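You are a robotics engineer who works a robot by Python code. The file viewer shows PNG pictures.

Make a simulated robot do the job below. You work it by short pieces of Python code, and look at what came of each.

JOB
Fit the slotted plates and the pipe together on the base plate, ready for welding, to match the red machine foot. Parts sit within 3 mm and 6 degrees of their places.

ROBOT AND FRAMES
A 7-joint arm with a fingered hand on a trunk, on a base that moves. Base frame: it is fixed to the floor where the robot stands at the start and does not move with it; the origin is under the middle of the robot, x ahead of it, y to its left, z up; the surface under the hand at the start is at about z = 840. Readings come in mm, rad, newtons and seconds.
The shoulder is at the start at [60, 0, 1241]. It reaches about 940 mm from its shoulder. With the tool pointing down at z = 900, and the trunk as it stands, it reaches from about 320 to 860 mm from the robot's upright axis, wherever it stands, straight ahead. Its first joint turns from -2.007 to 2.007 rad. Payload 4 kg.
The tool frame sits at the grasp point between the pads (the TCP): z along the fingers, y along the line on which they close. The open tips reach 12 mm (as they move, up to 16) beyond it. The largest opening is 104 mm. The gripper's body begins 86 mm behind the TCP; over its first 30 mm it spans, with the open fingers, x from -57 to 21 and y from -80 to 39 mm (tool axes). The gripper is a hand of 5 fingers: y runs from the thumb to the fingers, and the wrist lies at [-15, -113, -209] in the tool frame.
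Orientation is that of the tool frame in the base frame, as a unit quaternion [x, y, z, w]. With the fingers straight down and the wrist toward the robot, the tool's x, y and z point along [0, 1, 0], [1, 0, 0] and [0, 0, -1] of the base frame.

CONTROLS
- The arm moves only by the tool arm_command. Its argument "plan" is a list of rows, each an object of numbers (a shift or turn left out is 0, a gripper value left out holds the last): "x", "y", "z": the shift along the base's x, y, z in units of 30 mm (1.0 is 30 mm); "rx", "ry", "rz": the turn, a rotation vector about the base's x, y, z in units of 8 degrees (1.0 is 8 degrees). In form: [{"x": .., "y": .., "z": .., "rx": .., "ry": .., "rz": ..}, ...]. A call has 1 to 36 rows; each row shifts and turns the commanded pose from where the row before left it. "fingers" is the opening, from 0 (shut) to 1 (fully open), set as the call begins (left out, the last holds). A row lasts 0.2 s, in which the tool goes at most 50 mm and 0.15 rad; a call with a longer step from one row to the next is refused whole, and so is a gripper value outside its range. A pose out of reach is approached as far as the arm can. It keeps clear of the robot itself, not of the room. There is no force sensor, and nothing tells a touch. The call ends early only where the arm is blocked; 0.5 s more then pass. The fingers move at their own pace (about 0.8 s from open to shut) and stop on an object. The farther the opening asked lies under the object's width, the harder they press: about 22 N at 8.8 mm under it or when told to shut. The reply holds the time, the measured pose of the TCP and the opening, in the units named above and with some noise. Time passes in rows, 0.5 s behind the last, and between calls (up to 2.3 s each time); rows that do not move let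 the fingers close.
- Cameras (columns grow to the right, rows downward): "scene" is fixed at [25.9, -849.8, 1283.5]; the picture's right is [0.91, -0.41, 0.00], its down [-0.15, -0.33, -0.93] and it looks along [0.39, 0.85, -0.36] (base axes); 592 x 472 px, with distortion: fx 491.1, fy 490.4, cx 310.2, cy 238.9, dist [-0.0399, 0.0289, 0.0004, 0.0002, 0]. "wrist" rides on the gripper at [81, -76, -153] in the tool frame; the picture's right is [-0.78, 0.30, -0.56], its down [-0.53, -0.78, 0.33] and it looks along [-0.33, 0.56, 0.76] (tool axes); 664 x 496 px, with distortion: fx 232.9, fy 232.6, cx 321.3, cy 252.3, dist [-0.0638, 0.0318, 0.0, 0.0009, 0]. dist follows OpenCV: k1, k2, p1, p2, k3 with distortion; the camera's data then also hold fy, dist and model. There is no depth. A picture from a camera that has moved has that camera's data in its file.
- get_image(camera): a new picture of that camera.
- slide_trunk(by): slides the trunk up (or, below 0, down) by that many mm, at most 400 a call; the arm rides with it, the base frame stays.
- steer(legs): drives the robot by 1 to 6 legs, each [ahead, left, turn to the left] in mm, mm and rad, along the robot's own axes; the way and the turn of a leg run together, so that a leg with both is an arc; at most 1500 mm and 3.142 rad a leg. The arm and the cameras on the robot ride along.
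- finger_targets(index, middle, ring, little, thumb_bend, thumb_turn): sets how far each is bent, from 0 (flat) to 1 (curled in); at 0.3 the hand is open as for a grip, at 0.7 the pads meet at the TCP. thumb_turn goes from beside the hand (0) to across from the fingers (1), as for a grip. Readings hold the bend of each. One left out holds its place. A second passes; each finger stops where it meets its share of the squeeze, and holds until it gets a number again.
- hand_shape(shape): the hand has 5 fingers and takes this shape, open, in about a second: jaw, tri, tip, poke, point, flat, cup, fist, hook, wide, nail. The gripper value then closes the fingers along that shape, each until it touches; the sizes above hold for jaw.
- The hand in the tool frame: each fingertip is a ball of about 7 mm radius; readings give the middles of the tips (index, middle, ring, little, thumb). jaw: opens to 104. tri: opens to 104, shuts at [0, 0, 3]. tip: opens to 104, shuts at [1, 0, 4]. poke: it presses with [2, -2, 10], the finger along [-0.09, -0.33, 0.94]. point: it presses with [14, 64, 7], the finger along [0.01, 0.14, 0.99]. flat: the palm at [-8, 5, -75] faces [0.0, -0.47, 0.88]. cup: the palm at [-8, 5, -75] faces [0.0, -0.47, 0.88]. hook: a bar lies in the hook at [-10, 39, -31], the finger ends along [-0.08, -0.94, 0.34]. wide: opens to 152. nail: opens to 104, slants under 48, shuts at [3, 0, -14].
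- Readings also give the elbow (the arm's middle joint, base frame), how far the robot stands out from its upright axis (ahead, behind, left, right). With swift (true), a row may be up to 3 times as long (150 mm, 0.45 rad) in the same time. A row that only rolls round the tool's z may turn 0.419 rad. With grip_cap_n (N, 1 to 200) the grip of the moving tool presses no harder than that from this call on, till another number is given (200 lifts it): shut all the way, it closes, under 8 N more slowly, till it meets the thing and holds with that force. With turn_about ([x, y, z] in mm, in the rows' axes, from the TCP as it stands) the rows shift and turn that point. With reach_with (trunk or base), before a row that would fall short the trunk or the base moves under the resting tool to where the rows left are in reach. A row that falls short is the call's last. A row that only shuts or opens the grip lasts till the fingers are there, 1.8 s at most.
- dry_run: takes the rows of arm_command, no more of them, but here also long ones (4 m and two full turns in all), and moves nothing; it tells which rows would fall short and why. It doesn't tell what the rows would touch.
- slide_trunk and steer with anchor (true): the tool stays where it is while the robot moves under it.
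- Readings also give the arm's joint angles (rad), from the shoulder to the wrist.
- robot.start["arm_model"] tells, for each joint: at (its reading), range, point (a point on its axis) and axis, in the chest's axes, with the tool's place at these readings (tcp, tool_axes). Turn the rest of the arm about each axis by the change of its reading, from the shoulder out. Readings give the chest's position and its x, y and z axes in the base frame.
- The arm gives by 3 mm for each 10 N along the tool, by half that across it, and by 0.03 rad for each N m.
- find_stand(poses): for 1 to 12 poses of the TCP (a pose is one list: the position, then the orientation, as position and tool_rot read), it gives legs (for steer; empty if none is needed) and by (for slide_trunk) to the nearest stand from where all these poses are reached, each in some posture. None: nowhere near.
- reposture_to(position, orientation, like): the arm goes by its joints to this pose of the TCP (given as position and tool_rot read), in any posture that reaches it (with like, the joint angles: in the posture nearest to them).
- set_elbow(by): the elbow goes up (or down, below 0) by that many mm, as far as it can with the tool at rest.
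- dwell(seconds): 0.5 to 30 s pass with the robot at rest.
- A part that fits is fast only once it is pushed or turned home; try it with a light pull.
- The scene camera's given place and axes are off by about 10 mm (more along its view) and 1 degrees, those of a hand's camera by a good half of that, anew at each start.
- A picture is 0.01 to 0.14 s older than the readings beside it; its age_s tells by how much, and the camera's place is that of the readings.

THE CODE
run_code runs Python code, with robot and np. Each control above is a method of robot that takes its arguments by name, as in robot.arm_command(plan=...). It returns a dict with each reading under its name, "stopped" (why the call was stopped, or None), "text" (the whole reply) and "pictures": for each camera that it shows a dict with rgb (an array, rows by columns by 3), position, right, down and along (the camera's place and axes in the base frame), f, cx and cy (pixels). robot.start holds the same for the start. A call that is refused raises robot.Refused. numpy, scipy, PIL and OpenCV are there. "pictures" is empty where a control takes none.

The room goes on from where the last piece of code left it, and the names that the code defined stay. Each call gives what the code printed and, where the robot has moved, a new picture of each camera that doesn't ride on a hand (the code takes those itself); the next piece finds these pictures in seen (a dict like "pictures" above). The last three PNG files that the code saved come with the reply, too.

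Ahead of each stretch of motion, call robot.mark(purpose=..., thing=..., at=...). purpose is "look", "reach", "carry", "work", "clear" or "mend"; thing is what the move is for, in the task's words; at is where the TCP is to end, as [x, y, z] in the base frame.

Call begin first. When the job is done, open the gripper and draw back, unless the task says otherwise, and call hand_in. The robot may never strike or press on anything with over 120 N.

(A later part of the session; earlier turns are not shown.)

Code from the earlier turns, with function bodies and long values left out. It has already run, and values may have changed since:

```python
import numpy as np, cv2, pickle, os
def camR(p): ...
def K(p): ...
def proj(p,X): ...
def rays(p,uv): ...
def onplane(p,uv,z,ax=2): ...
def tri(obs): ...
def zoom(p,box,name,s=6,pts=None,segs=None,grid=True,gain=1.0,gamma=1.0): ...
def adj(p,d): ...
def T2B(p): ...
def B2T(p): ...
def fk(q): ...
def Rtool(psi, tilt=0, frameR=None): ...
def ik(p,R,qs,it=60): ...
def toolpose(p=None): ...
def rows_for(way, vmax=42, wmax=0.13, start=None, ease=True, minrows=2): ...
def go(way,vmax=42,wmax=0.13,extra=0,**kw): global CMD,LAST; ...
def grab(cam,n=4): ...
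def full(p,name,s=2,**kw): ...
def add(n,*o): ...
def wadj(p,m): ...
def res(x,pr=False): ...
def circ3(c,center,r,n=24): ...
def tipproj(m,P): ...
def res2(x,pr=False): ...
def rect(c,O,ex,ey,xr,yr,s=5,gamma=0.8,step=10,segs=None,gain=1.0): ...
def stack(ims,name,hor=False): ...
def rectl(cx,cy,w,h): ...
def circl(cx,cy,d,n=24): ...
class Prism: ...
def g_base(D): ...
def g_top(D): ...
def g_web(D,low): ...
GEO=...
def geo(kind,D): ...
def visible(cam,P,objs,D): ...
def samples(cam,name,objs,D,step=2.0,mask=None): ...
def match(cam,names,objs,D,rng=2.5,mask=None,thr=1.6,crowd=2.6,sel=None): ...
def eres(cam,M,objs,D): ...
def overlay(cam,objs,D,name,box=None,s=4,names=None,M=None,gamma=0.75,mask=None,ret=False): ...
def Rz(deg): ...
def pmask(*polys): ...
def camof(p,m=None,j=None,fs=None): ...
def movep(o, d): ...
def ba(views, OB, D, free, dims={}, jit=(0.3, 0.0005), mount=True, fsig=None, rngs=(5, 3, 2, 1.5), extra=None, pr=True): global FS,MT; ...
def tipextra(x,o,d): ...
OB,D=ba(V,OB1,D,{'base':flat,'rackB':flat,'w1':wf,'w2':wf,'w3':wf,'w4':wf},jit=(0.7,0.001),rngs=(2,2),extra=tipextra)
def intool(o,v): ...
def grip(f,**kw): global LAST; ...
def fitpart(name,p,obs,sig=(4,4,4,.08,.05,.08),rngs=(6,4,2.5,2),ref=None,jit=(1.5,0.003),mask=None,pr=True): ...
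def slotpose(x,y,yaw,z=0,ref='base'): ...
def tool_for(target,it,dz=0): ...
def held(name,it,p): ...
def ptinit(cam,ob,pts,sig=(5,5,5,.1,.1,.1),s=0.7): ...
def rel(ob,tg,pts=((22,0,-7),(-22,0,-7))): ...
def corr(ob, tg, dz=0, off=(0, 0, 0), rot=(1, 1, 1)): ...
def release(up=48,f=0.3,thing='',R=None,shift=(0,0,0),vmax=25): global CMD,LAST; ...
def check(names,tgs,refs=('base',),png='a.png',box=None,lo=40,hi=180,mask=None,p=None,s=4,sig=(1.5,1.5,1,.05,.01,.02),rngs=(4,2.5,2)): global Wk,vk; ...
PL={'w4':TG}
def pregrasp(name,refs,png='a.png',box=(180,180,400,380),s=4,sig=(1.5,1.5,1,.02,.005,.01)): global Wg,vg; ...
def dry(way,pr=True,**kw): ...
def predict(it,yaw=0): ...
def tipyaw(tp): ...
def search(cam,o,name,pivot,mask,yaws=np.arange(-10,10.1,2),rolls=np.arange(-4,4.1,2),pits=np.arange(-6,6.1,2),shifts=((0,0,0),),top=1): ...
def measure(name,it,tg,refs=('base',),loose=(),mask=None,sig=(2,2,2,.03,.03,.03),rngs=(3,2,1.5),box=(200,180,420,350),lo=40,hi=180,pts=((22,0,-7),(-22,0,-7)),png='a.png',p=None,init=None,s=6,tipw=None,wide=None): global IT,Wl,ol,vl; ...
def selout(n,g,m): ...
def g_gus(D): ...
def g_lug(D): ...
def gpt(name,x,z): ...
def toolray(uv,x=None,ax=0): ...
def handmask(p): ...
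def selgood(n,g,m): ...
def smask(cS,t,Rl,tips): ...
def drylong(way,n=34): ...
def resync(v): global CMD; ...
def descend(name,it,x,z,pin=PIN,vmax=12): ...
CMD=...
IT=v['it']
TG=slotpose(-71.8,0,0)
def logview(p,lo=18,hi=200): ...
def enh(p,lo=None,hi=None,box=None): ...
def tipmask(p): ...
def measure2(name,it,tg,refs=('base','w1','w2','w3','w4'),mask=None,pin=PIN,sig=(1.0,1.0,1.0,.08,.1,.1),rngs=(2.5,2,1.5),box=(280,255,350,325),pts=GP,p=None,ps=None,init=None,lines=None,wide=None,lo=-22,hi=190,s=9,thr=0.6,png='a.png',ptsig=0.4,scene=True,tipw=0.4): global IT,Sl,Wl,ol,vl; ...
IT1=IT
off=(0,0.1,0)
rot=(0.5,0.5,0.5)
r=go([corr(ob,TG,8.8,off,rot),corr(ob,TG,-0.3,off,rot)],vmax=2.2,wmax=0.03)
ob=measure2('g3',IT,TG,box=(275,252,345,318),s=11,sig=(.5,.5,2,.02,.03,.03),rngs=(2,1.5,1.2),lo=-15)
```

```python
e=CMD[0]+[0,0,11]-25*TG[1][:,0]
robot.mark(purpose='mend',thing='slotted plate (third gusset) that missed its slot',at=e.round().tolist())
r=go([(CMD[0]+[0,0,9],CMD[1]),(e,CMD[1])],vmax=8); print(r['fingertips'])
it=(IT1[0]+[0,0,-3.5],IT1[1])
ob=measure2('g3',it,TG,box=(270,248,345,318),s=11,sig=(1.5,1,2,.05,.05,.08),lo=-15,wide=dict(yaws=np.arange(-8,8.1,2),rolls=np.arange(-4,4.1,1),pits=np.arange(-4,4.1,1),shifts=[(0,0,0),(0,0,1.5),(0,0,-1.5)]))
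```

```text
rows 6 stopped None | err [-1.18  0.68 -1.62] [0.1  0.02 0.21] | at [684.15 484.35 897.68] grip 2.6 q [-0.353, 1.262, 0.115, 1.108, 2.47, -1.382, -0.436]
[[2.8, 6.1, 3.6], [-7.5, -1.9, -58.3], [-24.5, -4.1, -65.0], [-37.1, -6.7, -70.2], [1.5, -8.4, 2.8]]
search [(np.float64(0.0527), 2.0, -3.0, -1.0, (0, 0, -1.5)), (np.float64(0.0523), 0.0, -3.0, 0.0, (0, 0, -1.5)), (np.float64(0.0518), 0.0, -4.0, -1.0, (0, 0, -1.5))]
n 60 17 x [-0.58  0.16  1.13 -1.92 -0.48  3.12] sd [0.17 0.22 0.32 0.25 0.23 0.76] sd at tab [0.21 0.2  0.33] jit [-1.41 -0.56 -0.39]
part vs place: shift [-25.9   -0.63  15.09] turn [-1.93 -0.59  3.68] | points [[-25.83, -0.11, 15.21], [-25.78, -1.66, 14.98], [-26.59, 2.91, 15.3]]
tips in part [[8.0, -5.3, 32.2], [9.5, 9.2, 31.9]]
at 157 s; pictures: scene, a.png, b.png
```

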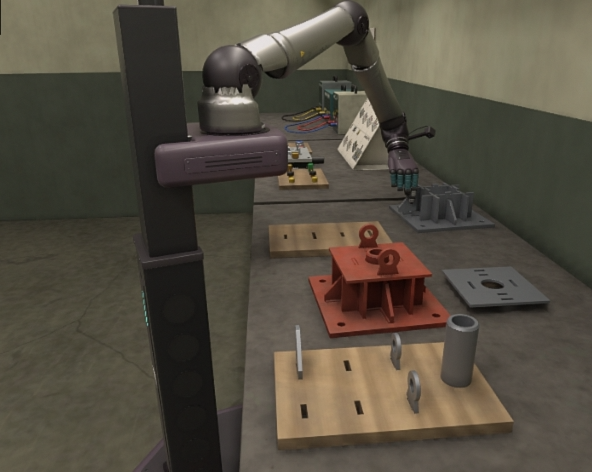

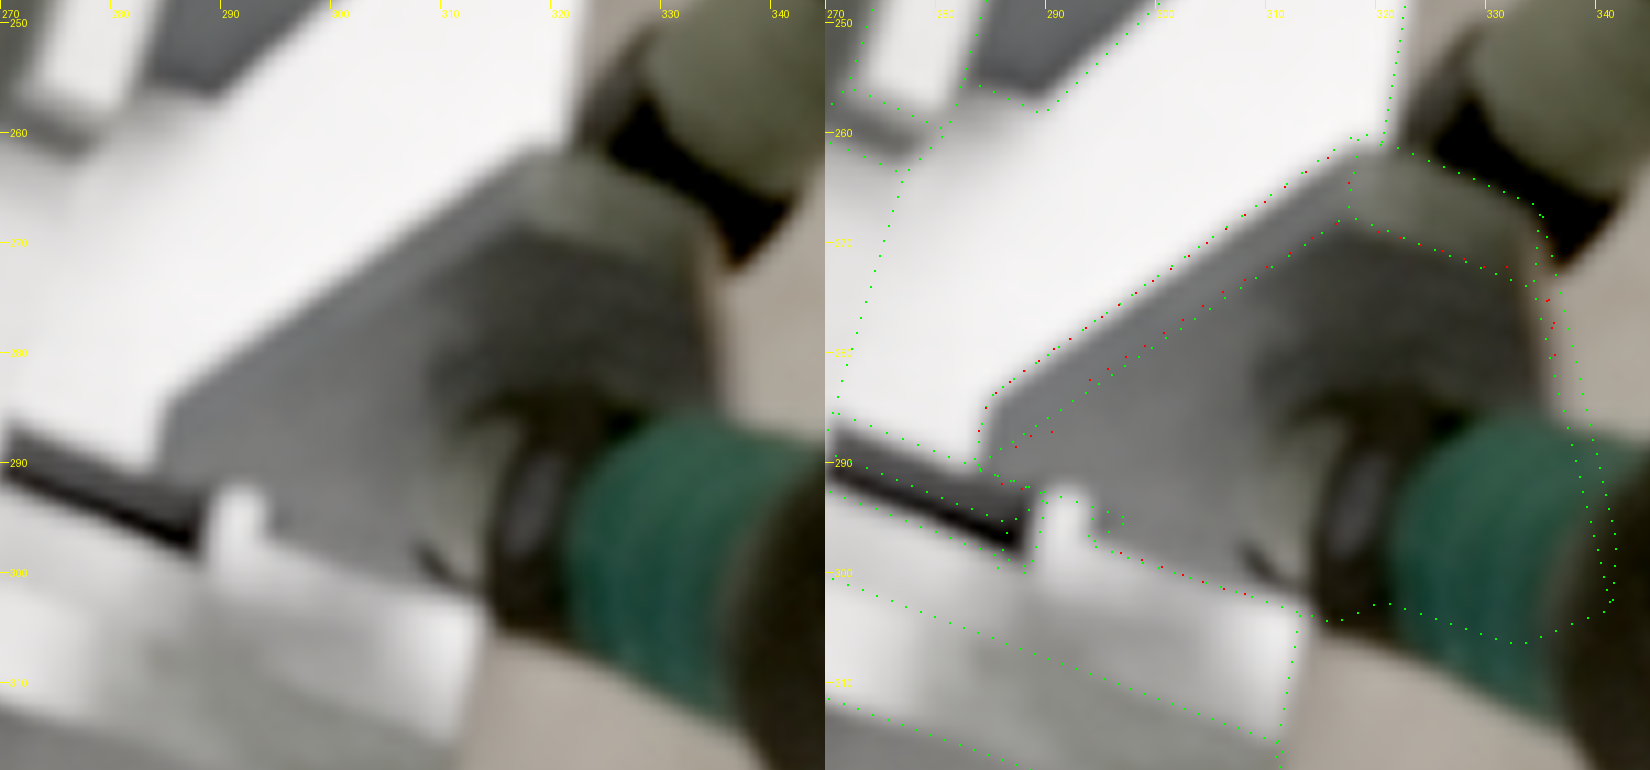

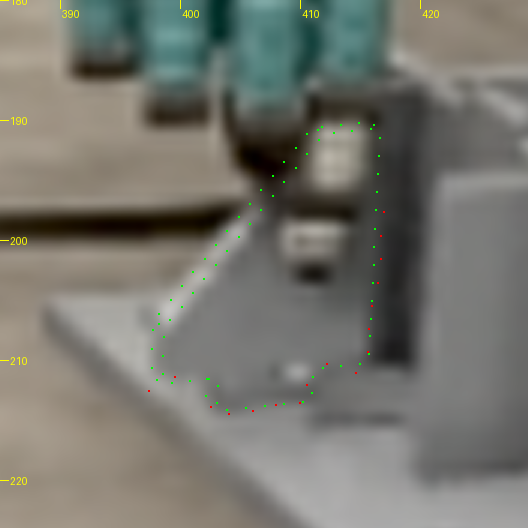

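```python
ob=measure2('g3',IT,TG,p=Wl,ps=Sl,box=(270,248,345,318),s=11,sig=(1.5,1,2,.05,.05,.08),lo=20,hi=200,lines=[((12,-3,56),(-26,-3,13.5),[(335.5,277),(336.5,284)])],ptsig=0.4,rngs=(1.5,1.2),scene=False)
print(Wl['tips'][[0,4]], IT[1].round(3))
```

```text
pt res [ 0.  -0.1  0.2]
n 53 0 x [-0.09  0.25 -2.42 -1.83  1.32 -1.61] sd [0.3  0.34 0.54 0.34 0.3  0.82] sd at tab [0.28 0.27 0.56] jit [-1.41 -0.56 -0.39]
part vs place: shift [-26.73  -1.33  12.92] turn [-3.79  0.64  2.04] | points [[-26.82, -1.43, 12.79], [-26.8, -2.27, 13.09], [-26.19, 3.29, 12.48]]
tips in part [[8.3, -5.6, 34.4], [9.4, 8.9, 34.6]]
[[ 2.8  6.1  3.6]
 [ 1.5 -8.4  2.8]] [[ 0.98 -0.17  0.07]
 [-0.17 -0.98  0.04]
 [ 0.06 -0.05 -1.  ]]
at 157 s; pictures: a.png
```

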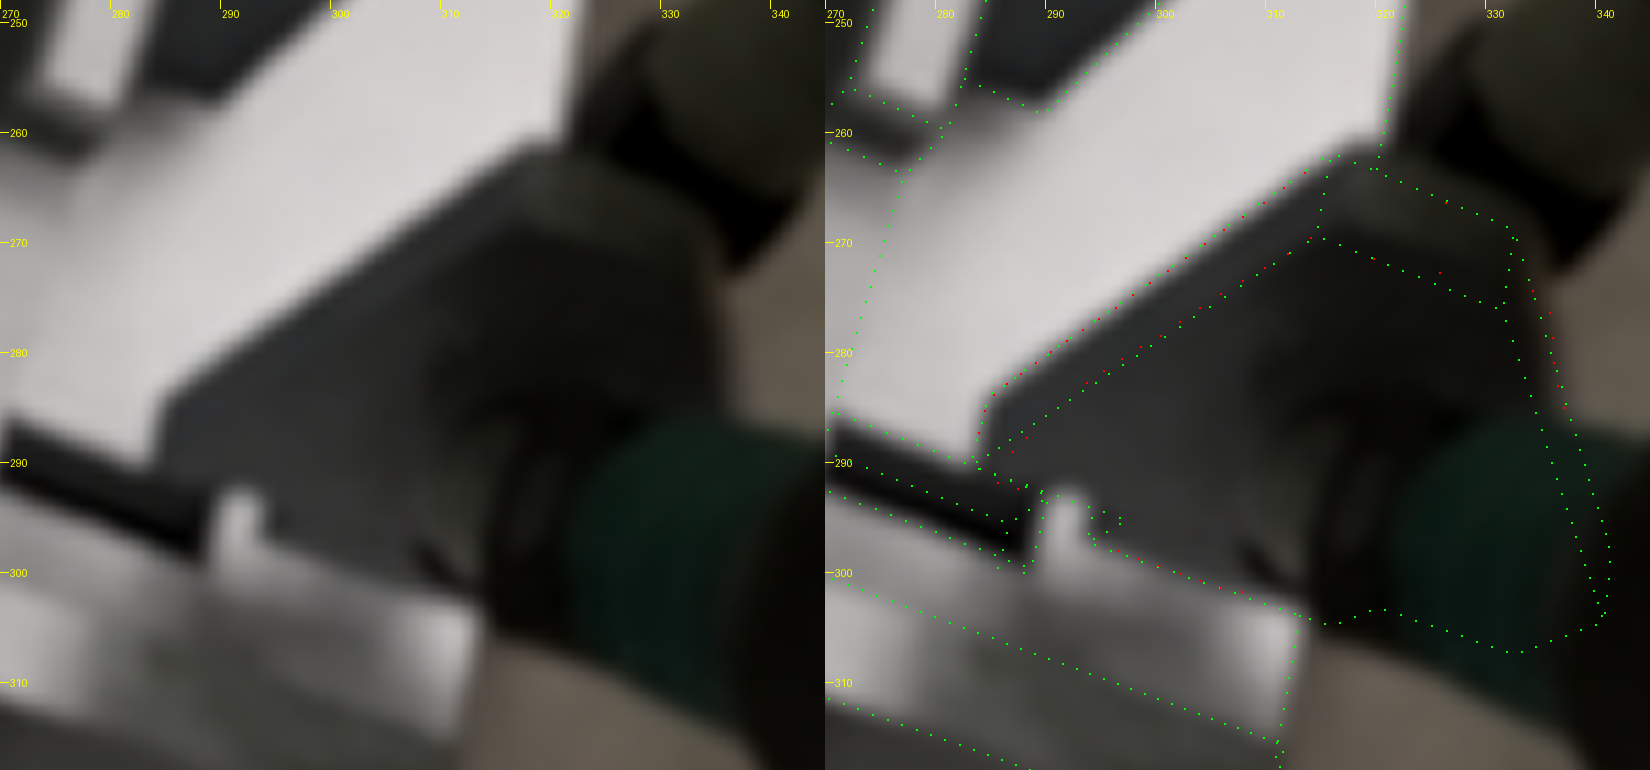

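```python
ob=measure2('g3',it,TG,p=Wl,ps=Sl,box=(270,248,345,318),s=6,sig=(1.5,1,2,.05,.05,.08),init=[((26,-3,56),(317.7,261)),((26,3,56),(316.8,268.3)),((12,3,56),(333.3,273.5))],lines=[((12,-3,56),(-26,-3,13.5),[(335.5,277),(336.5,284)])],ptsig=0.6,rngs=(1.5,1.2))
r=go([corr(ob,TG,10,(-13,0,0))],vmax=4,wmax=0.02); print(r['fingertips'])
IT1=IT
ob=measure2('g3',IT1,TG,box=(272,255,340,315),s=12,sig=(.5,.5,.5,.02,.02,.04),rngs=(1.5,1.2),lo=-15)
```

```text
pt res [ 0.1 -0.4 -0.4  0.1 -0.2  0.2  0.6 -0.1  0.2]
n 56 16 x [ 0.24  1.1  -0.63  2.14 -2.99  3.61] sd [0.18 0.23 0.36 0.22 0.31 0.6 ] sd at tab [0.28 0.19 0.37] jit [-1.41 -0.56 -0.39]
part vs place: shift [-23.69   2.67  12.96] turn [ 2.14 -3.09  4.17] | points [[-23.33, 3.83, 13.64], [-23.24, 2.12, 12.32], [-26.74, 2.33, 14.27]]
tips in part [[7.1, -6.2, 34.4], [8.7, 8.2, 33.1]]
rows 7 stopped None | err [-3.61 -0.72 -1.51] [ 0.16 -0.03  0.13] | at [694.62 482.58 894.47] grip 0.8 q [-0.333, 1.349, 0.122, 0.937, 2.506, -1.525, -0.487]
[[1.3, 7.1, 3.8], [-7.5, -1.9, -58.3], [-24.5, -4.1, -65.0], [-37.1, -6.7, -70.2], [1.5, -8.4, 2.8]]
n 24 17 x [-0.35  0.05  0.06  0.07  0.27 -4.24] sd [0.22 0.21 0.31 0.52 0.46 1.14] sd at tab [0.42 0.23 0.33] jit [-0.4   0.39  0.66]
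part vs place: shift [-14.7    0.05  11.01] turn [ 0.12  0.16 -4.26] | points [[-14.76, -0.83, 10.97], [-14.69, 0.96, 11.04], [-14.62, -2.01, 10.93]]
tips in part [[6.4, -6.9, 34.3], [8.6, 8.4, 33.0]]
at 159 s; pictures: scene, a.png, b.png
```

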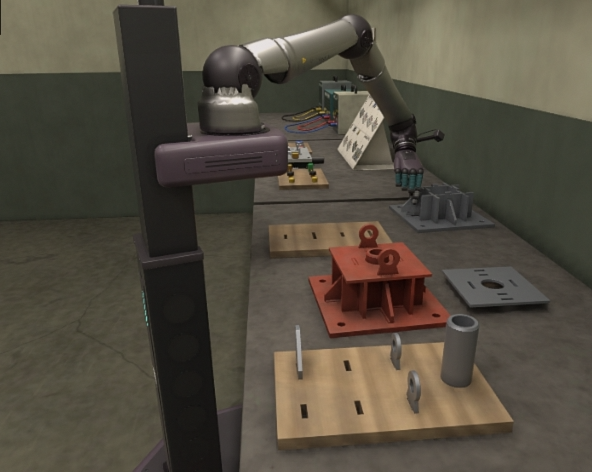

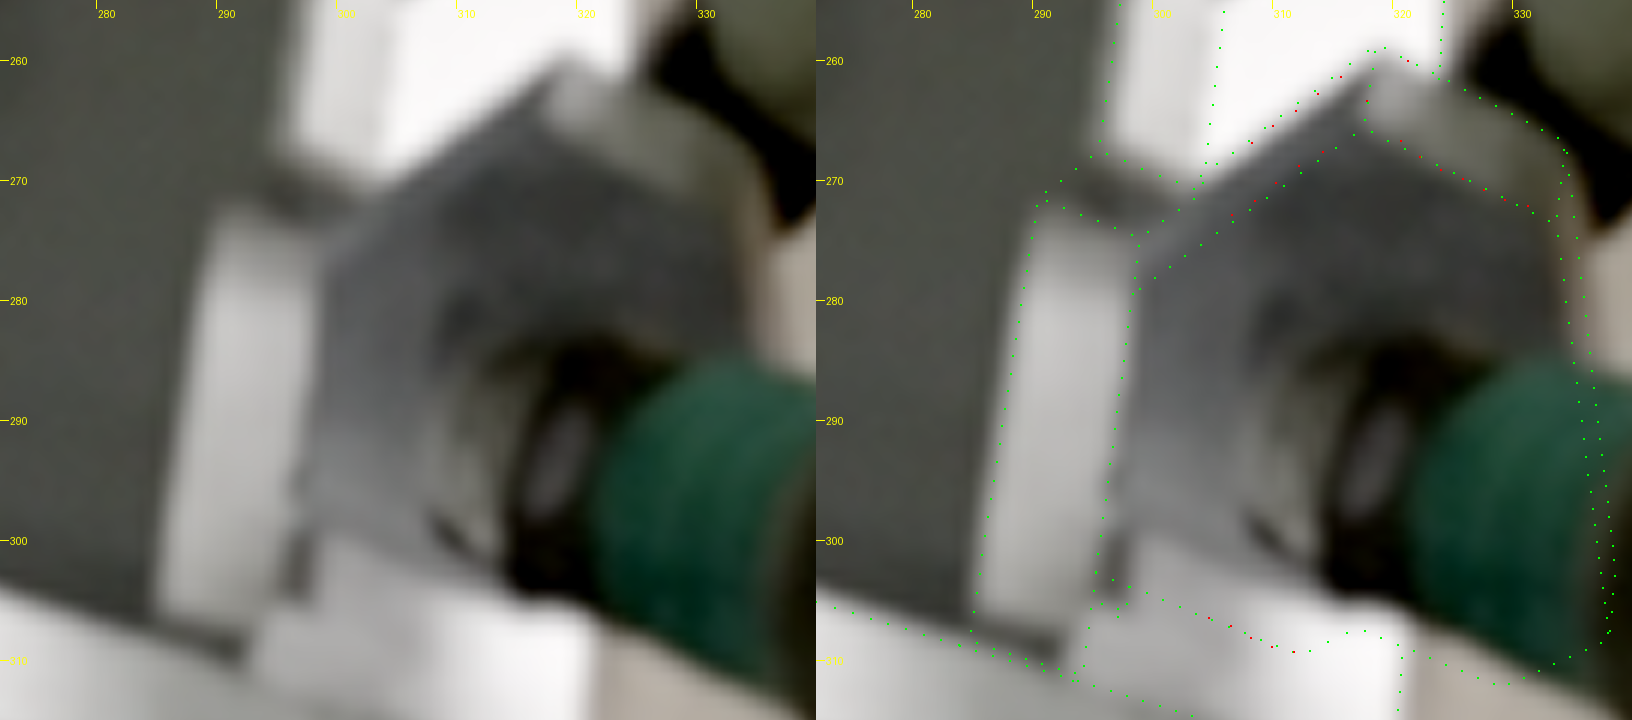

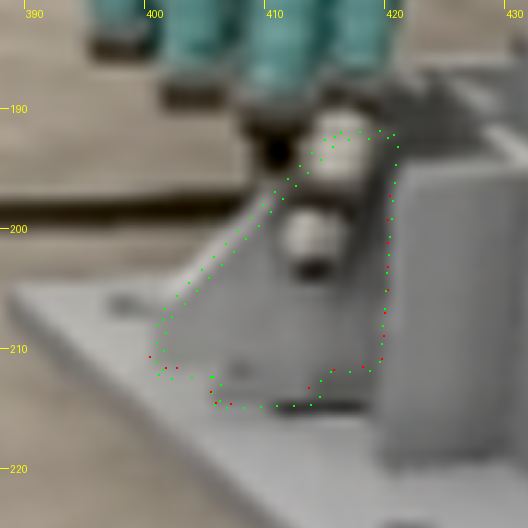

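```python
import inspect
print(toolpose(), CMD)
print(IT, IT1, TG)
```

```text
(array([813.49, 231.56, 894.47]), array([[ 0.91, -0.41, -0.04],
       [-0.41, -0.9 , -0.14],
       [ 0.02,  0.15, -0.99]])) [array([817.13, 231.07, 895.98]), array([[ 0.91, -0.41, -0.05],
       [-0.41, -0.9 , -0.14],
       [ 0.02,  0.15, -0.99]])]
(array([-6.79, -3.92, 36.64]), array([[ 0.99, -0.12,  0.03],
       [-0.13, -0.98,  0.15],
       [ 0.01, -0.15, -0.99]])) (array([-6.11, -3.58, 36.8 ]), array([[ 0.98, -0.2 ,  0.02],
       [-0.2 , -0.97,  0.15],
       [-0.01, -0.15, -0.99]])) (array([822.03, 229.75, 846.76]), array([[ 0.97,  0.22,  0.  ],
       [-0.22,  0.97,  0.  ],
       [ 0.  ,  0.  ,  1.  ]]))
at 159 s; pictures: none, as the robot has not moved
```

```python
W=grab('wrist',16); S=grab('scene',16)
box=(275,250,355,330)
zoom(enh(W,-22,190,box),box,'a.png',s=12,gamma=1)
full(W,'b.png') if 'full' in globals() else None
```

```text
at 159 s; pictures: a.png, b.png
```

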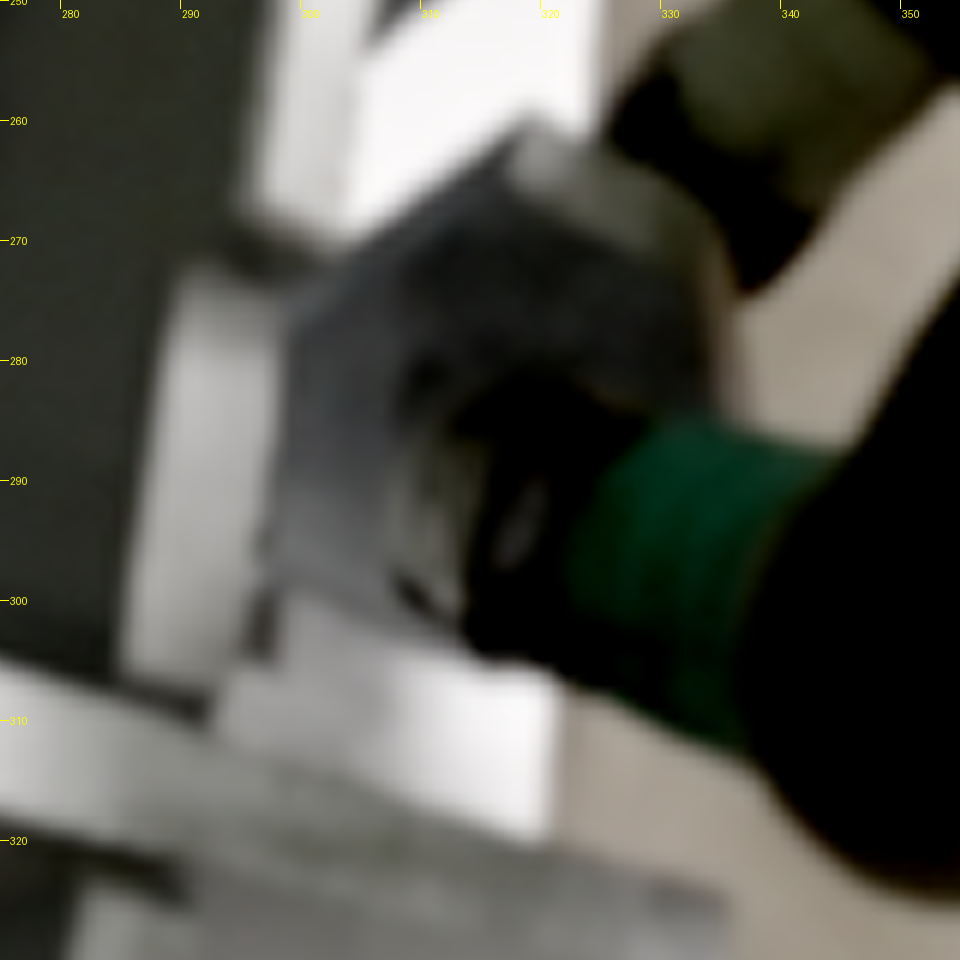

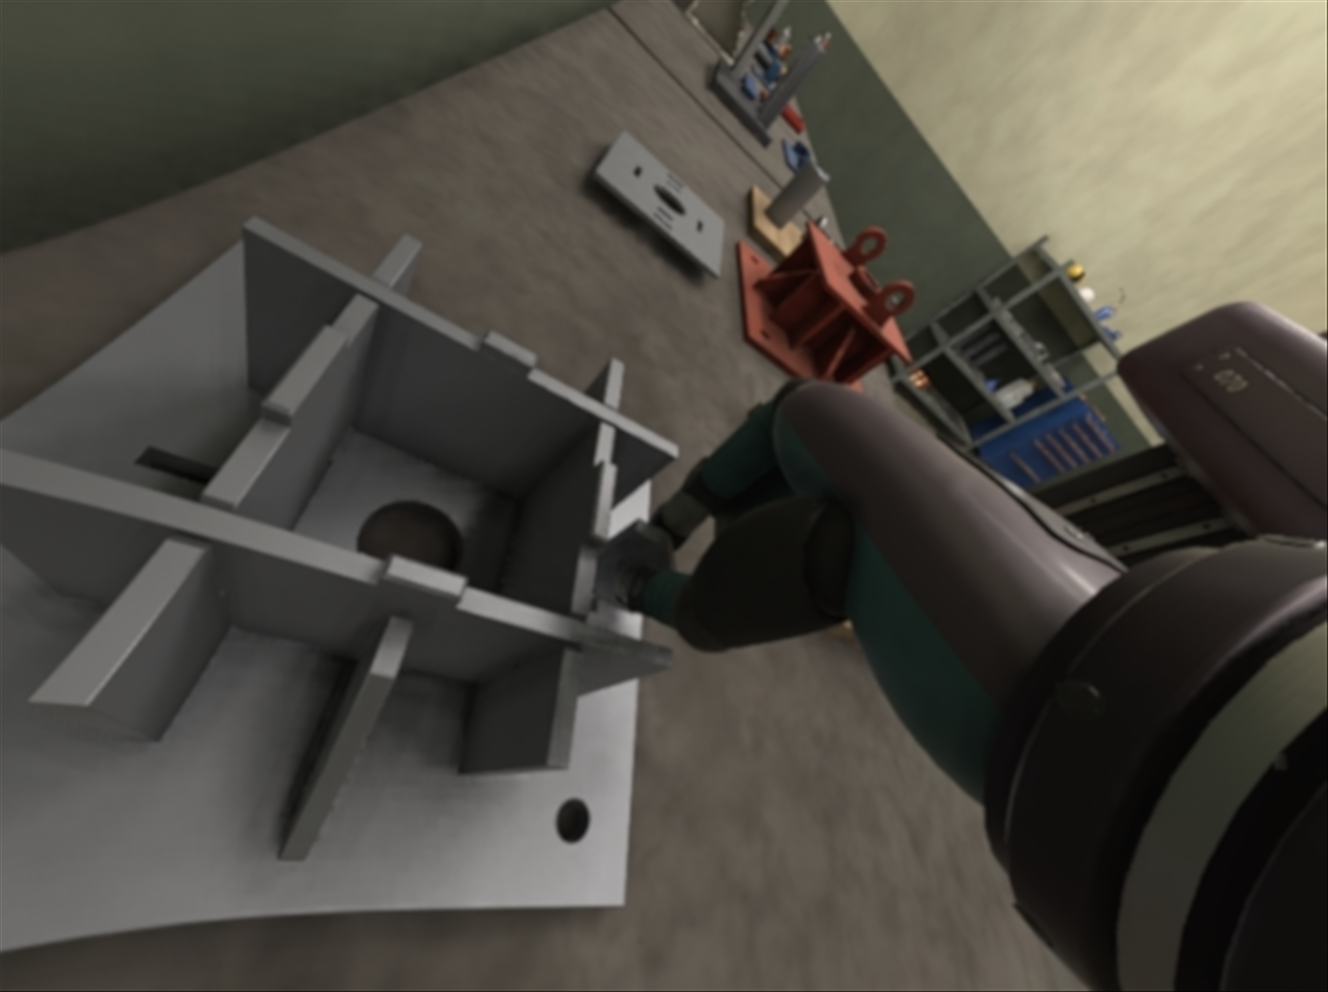

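```python
ob=measure2('g3',IT1,TG,p=W,ps=S,init=[((26,-3,56),(319,260)),((26,3,56),(317.3,266)),((12,3,56),(333,273))],lines=[((-12,3,-7.8),(12,3,-7.8),[(299.5,299.7),(311.5,304)])],sig=(3,2,3,.15,.15,.15),rngs=(1.5,1.2),box=(280,250,350,320),s=10)
print(GEO['gus'] if not isinstance(GEO['gus'],dict) else {k:np.shape(v) for k,v in GEO['gus'].items()})
print(D)
```

```text
pt res [ 0.3 -0.6 -1.1  0.1  0.5  0.5  0.7  0.1  0. ]
n 25 17 x [-0.5  -0.73  1.35 -3.87  2.09 -4.33] sd [0.27 0.22 0.33 0.35 0.41 0.84] sd at tab [0.45 0.21 0.34] jit [-0.4   0.39  0.66]
part vs place: shift [-15.99  -2.98  12.64] turn [-3.82  1.98 -4.35] | points [[-16.32, -4.42, 12.28], [-16.24, -2.57, 13.04], [-14.02, -1.33, 11.65]]
tips in part [[6.6, -6.1, 32.5], [8.7, 9.3, 32.4]]
<function g_gus at 0x7fb8ba1ab880>
{'B': 220, 'Bt': 8, 'Bh': 38.8, 'hp': 85, 'hd': 14, 's': 42, 'sw': 6.8, 'sl': 44.8, 'ss': 28.8, 'gs': 71.8, 'gl': 24.8, 'T': 150, 'Tt': 6, 'Th': 42, 'tw': 7.5, 'tl': 32, 'ts': 20, 'ls': 62, 'll': 24, 'L': 150, 'H': 70, 'ww': 7.0, 'btl': 44, 'bts': 28, 'ttl': 30, 'tts': 18, 'bd': 7.8, 'td': 6, 'hu': 35.5, 'hl': 34.5, 't': 6, 'rBu': 290, 'rBv': 180, 'rAu': 290, 'rAv': 180, 'rt': 16, 'gL': 52, 'gtab': 24, 'gd': 7.8, 'gH': 56, 'gtop': 14, 'gtoe': 13.5, 'lR': 18.4, 'lh': 28.2, 'lw': 37, 'ltab': 22, 'ld': 6, 'lD': 19}
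at 159 s; pictures: a.png, b.png
```

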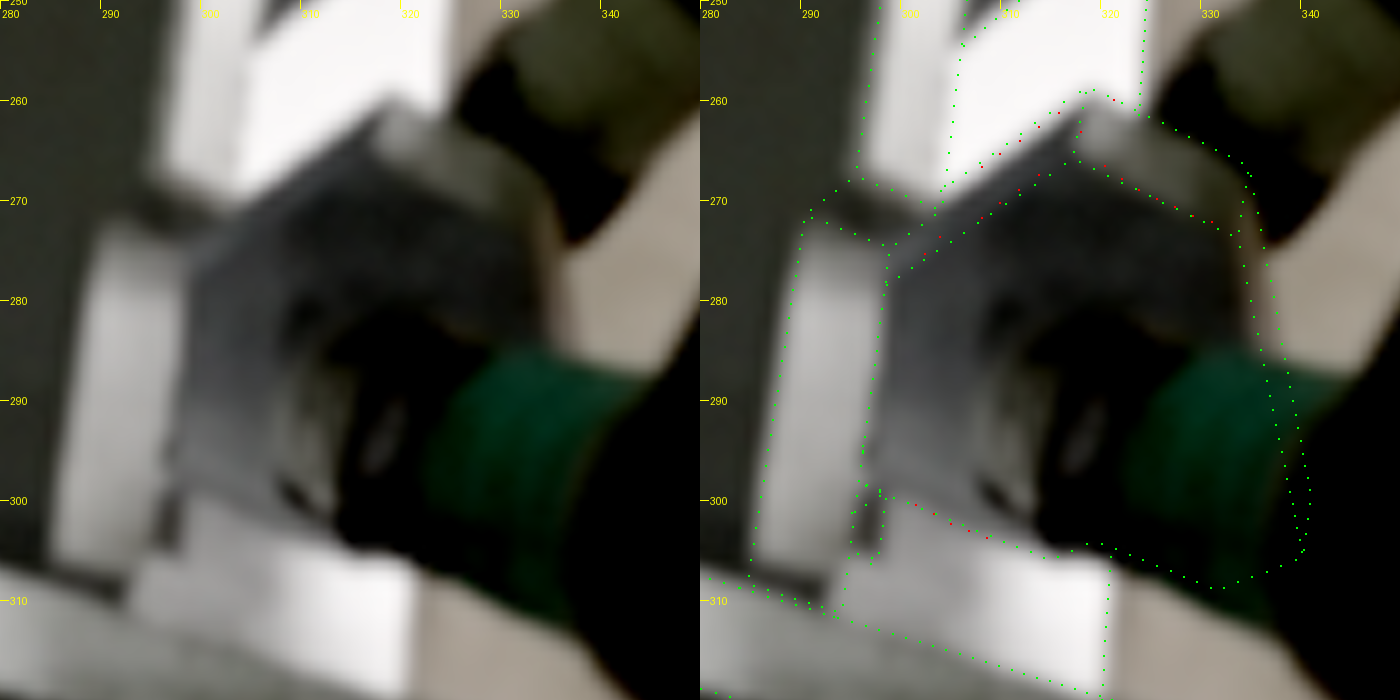

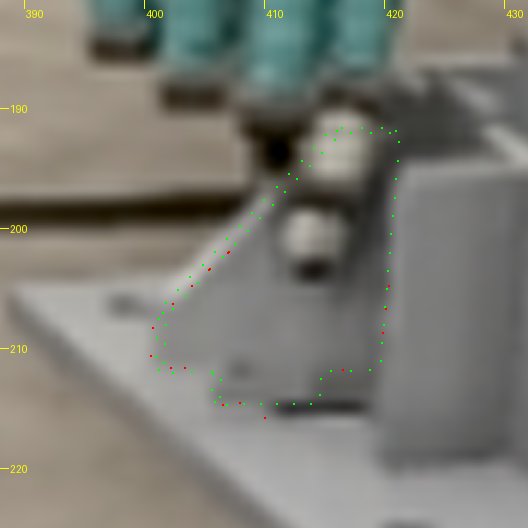

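```python
ITa=IT
w=corr(ob,TG,dz=10.5,off=(-9,0,0))
robot.mark(purpose='mend',thing='gusset plate',at=w[0].round().tolist())
if dry([w]): go([w],vmax=5,wmax=0.04,extra=1)
W=grab('wrist',16); S=grab('scene',16)
ob=measure2('g3',ITa,TG,p=W,ps=S,sig=(.7,.7,.7,.03,.03,.03),rngs=(1.5,1.2),box=(280,250,350,320),s=10)
```

```text
2 every row is in reach
rows 6 stopped None | err [-1.19 -0.29 -1.34] [ 0.03  0.36 -0.08] | at [702.42 484.88 893.  ] grip 0.3 q [-0.316, 1.3, 0.131, 1.025, 2.471, -1.403, -0.503]
n 17 14 x [-0.2   0.02 -0.28  0.49  0.81 -0.71] sd [0.25 0.23 0.35 0.58 0.56 1.19] sd at tab [0.39 0.28 0.38] jit [-1.11 -0.01  0.07]
part vs place: shift [-8.12  0.18 10.09] turn [ 0.32  1.16 -0.92] | points [[-8.29, 0.03, 9.85], [-8.28, 0.42, 10.34], [-7.0, -0.56, 9.55]]
tips in part [[6.9, -6.1, 32.9], [8.8, 9.4, 32.6]]
at 160 s; pictures: scene, a.png, b.png
```

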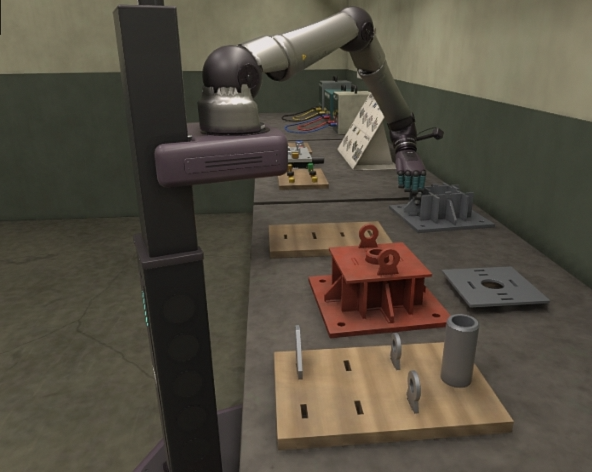

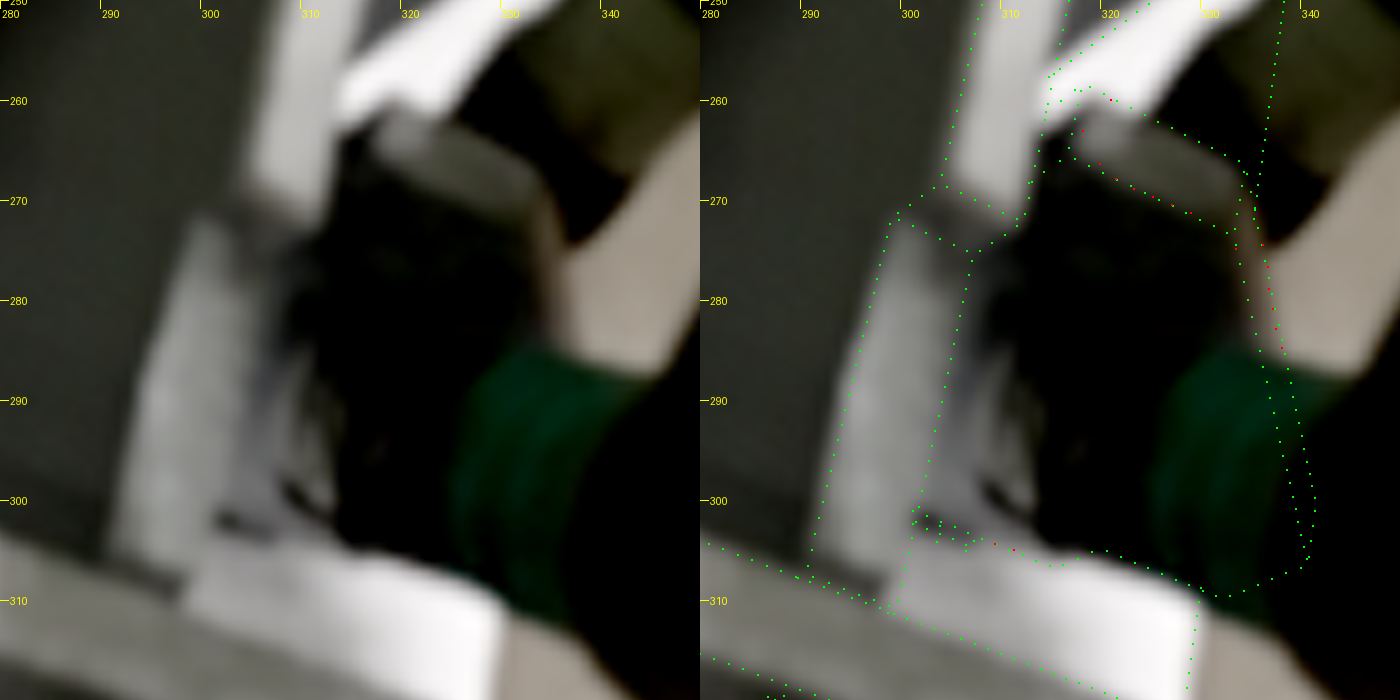

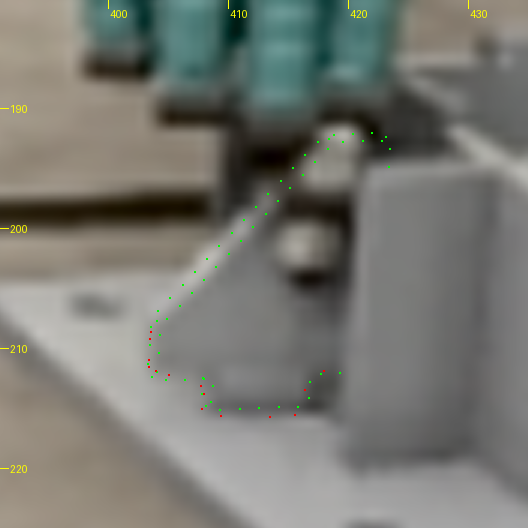

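```python
ITb=IT
w=corr(ob,TG,dz=9.8,off=(-0.4,0,0),rot=(0.7,0.8,0.5))
robot.mark(purpose='carry',thing='gusset plate',at=(w[0]-[0,0,9.5]).round().tolist())
go([w],vmax=4,wmax=0.04,extra=1)
W=grab('wrist',16); S=grab('scene',16)
ob=measure2('g3',ITb,TG,p=W,ps=S,sig=(.5,.5,.5,.015,.015,.02),rngs=(1.5,1.2),box=(280,250,350,320),s=10)
```

```text
rows 3 stopped None | err [-2.4   0.14 -1.97] [-0.11  0.03  0.06] | at [708.28 486.07 892.21] grip 0.3 q [-0.321, 1.312, 0.126, 1.004, 2.457, -1.4, -0.501]
n 10 14 x [-0.05  0.01 -0.41  0.56  0.24 -0.73] sd [0.23 0.25 0.28 0.59 0.52 1.02] sd at tab [0.35 0.47 0.3 ] jit [ 0.92 -0.11 -0.67]
part vs place: shift [-0.32  0.99  8.19] turn [ 0.63  0.39 -1.06] | points [[-0.38, 0.85, 8.1], [-0.37, 1.3, 8.27], [0.05, -0.11, 8.0]]
tips in part [[7.0, -6.0, 33.4], [8.8, 9.4, 33.0]]
at 161 s; pictures: scene, a.png, b.png
```

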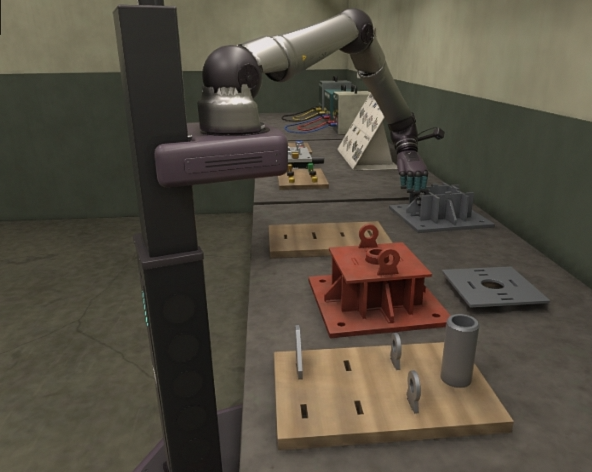

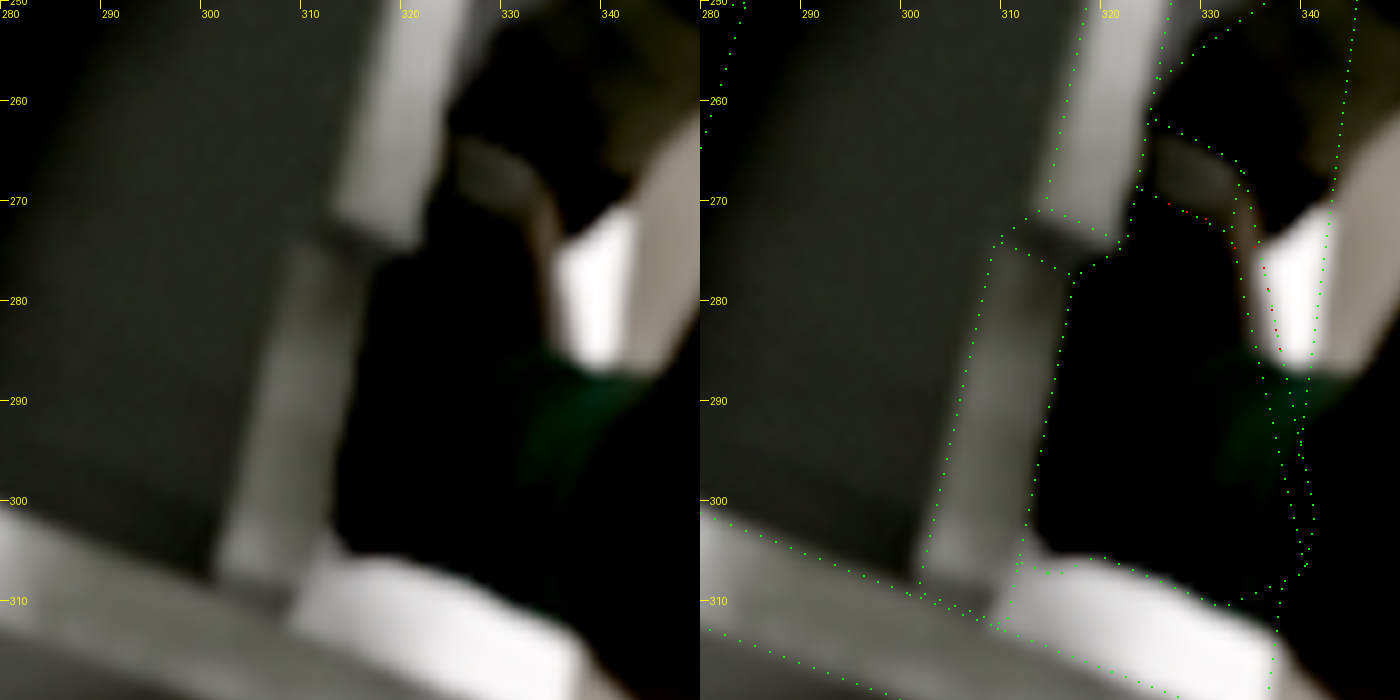

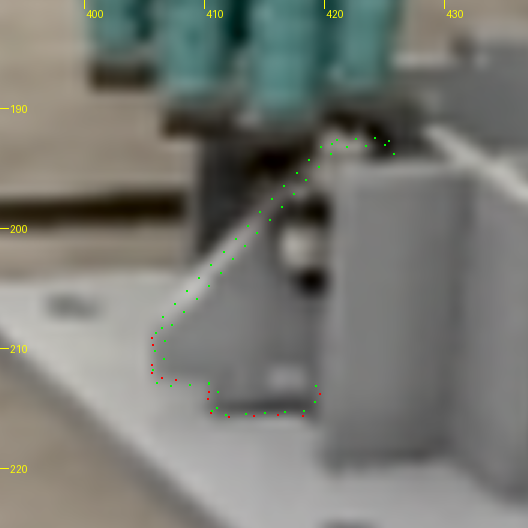

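```python
ITc=IT
d=TG[1]@np.array([0.1,-0.55,0])
go([(CMD[0]+d+[0,0,-0.3],CMD[1]),(CMD[0]+d+[0,0,-4.2],CMD[1])],vmax=1.5,extra=1)
W=grab('wrist',16); S=grab('scene',16)
ob=measure2('g3',ITb,TG,p=W,ps=S,sig=(.7,.5,1.5,.015,.025,.02),rngs=(2,1.5,1.2),box=(280,250,350,320),s=10)
```

```text
rows 6 stopped None | err [-3.13 -0.53  0.04] [0.02 0.12 0.04] | at [707.7  484.86 890.03] grip 1.2 q [-0.321, 1.318, 0.126, 1.005, 2.457, -1.396, -0.499]
n 8 9 x [ 0.2   0.14  0.33  0.03 -0.23 -0.47] sd [0.32 0.28 0.41 0.63 0.78 1.03] sd at tab [0.45 0.51 0.44] jit [ 0.42  1.08 -1.69]
part vs place: shift [-0.78  0.55  5.82] turn [ 0.11 -0.04 -0.81] | points [[-0.78, 0.4, 5.83], [-0.77, 0.74, 5.81], [-0.82, 0.08, 5.83]]
tips in part [[6.7, -6.2, 32.6], [7.0, 9.2, 32.8]]
at 162 s; pictures: scene, a.png, b.png
```

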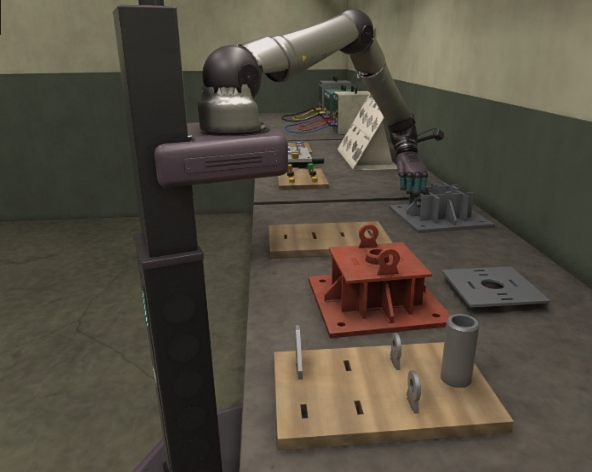

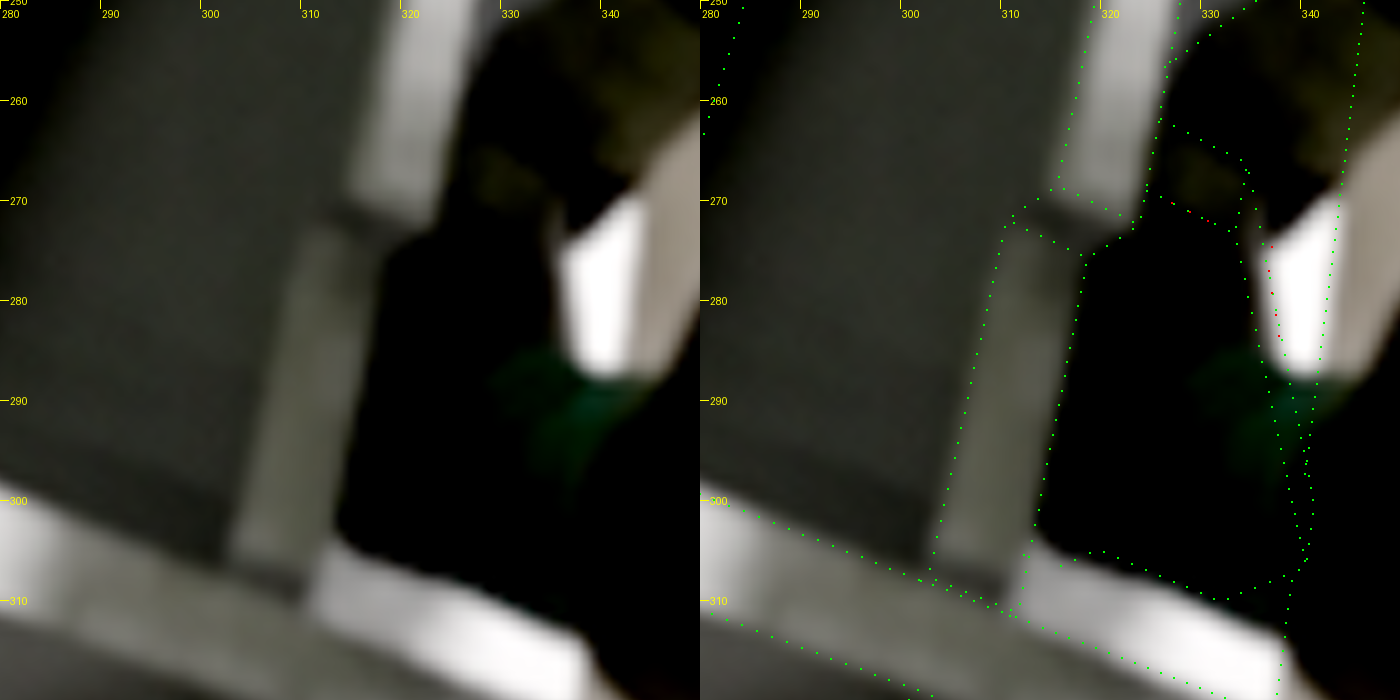

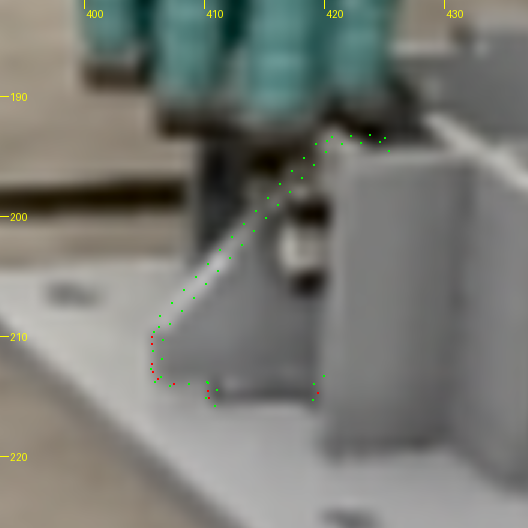

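```python
d=TG[1]@np.array([0.5,-0.1,0])
go([(CMD[0]+d+[0,0,-4.5],CMD[1])],vmax=1.6,extra=1)
W=grab('wrist',16); S=grab('scene',16)
ob=measure2('g3',ITb,TG,p=W,ps=S,sig=(.7,.5,1.5,.015,.025,.02),rngs=(2,1.5,1.2),box=(280,250,350,320),s=10)
```

```text
rows 6 stopped None | err [-1.86 -1.18 -1.69] [-0.03  0.19 -0.1 ] | at [709.48 484.16 883.79] grip 1.3 q [-0.319, 1.33, 0.126, 0.993, 2.454, -1.393, -0.499]
n 6 7 x [ 0.03  0.14  0.18  0.38 -0.24 -0.39] sd [0.35 0.3  0.41 0.79 0.65 1.08] sd at tab [0.51 0.52 0.41] jit [-0.35  1.42  0.09]
part vs place: shift [0.53 0.19 0.99] turn [ 0.44 -0.1  -0.75] | points [[0.55, 0.09, 1.01], [0.55, 0.41, 0.97], [0.43, -0.58, 1.03]]
tips in part [[6.9, -6.2, 32.8], [7.2, 9.2, 32.9]]
at 164 s; pictures: scene, a.png, b.png
```

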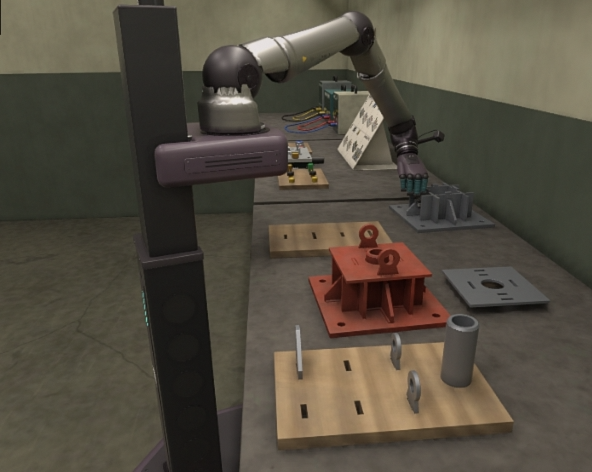

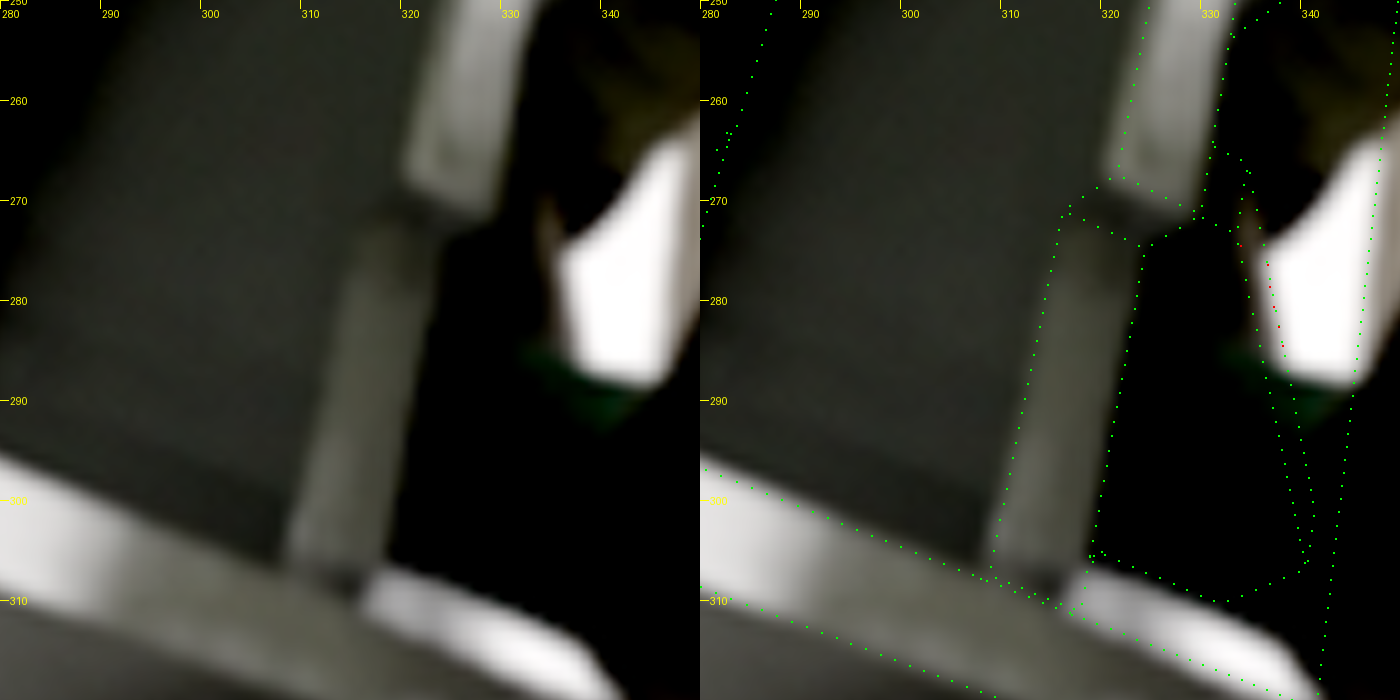

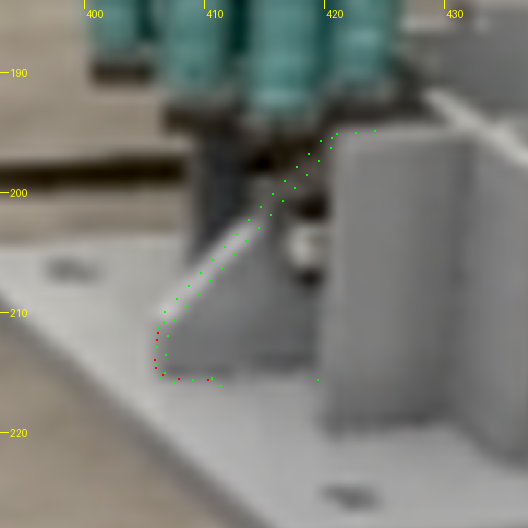

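```python
release(up=66,f=0.18,thing='gusset plate',vmax=22)
OB['g3']=('gus',*TG); PL['g3']=TG
o=check(['g3'],[TG],refs=('base','w1','w2','w3','w4'),box=(230,230,350,350),s=8,sig=(1,1,2,.05,.03,.03))
S=grab('scene',12); overlay(enh(camof(S),20,150),OB,D,'b.png',box=(385,175,500,235),s=10,names=['g3'])
print({k:(v[0],B2T(v[1]).round(1)) for k,v in OB.items()})
```

```text
released None 17.2 [-0.84 -1.23  0.88]
 view 0 {'base': 610, 'w1': 188, 'w2': 147, 'w3': 254, 'w4': 208, 'g3': 28} med 0.21 [-0.65  0.07 -0.9 ] [ 0.19 -0.13  0.1 ]
  g3 [703.45 483.62 846.55] zyx [5.79 0.19 0.81] sd [0.71 0.64 1.41 1.02 0.91 1.24]
g3 part vs place: shift [ 0.15 -0.02 -0.21] turn [ 0.81  0.19 -0.11] | points [[0.38, -1.02, -0.22]]
{'base': ('base', array([774.7, 491. , 846.8])), 'rackB': ('rackB', array([439.4, 334.2, 855.2])), 'table': ('table', array([600.,  45., 839.])), 'w1': ('up', array([779. , 449.2, 846.8])), 'w2': ('low', array([733. , 486.9, 846.7])), 'w3': ('up', array([770.4, 532.8, 846.8])), 'w4': ('low', array([817. , 495.7, 846.8])), 'rbase': ('base', array([489.1,  17.8, 846.9])), 'rtop': ('top', array([488.9,  17.8, 923.4])), 'top': ('top', array([720. ,  24.3, 858.8])), 'rackA': ('rackA', array([ 439.9, -245.8,  854.9])), 'g1': ('gus', array([ 330. , -201.2,  855. ])), 'g2': ('gus', array([782.1, 419.6, 846.8])), 'g3': ('gus', array([703.3, 483.6, 846.8])), 'g4': ('gus', array([767.3, 562.4, 846.8])), 'l1': ('lug', array([ 469.9, -200.8,  854.9])), 'l2': ('lug', array([ 470. , -290.8,  854.9]))}
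at 166 s; pictures: scene, a.png, b.png
```

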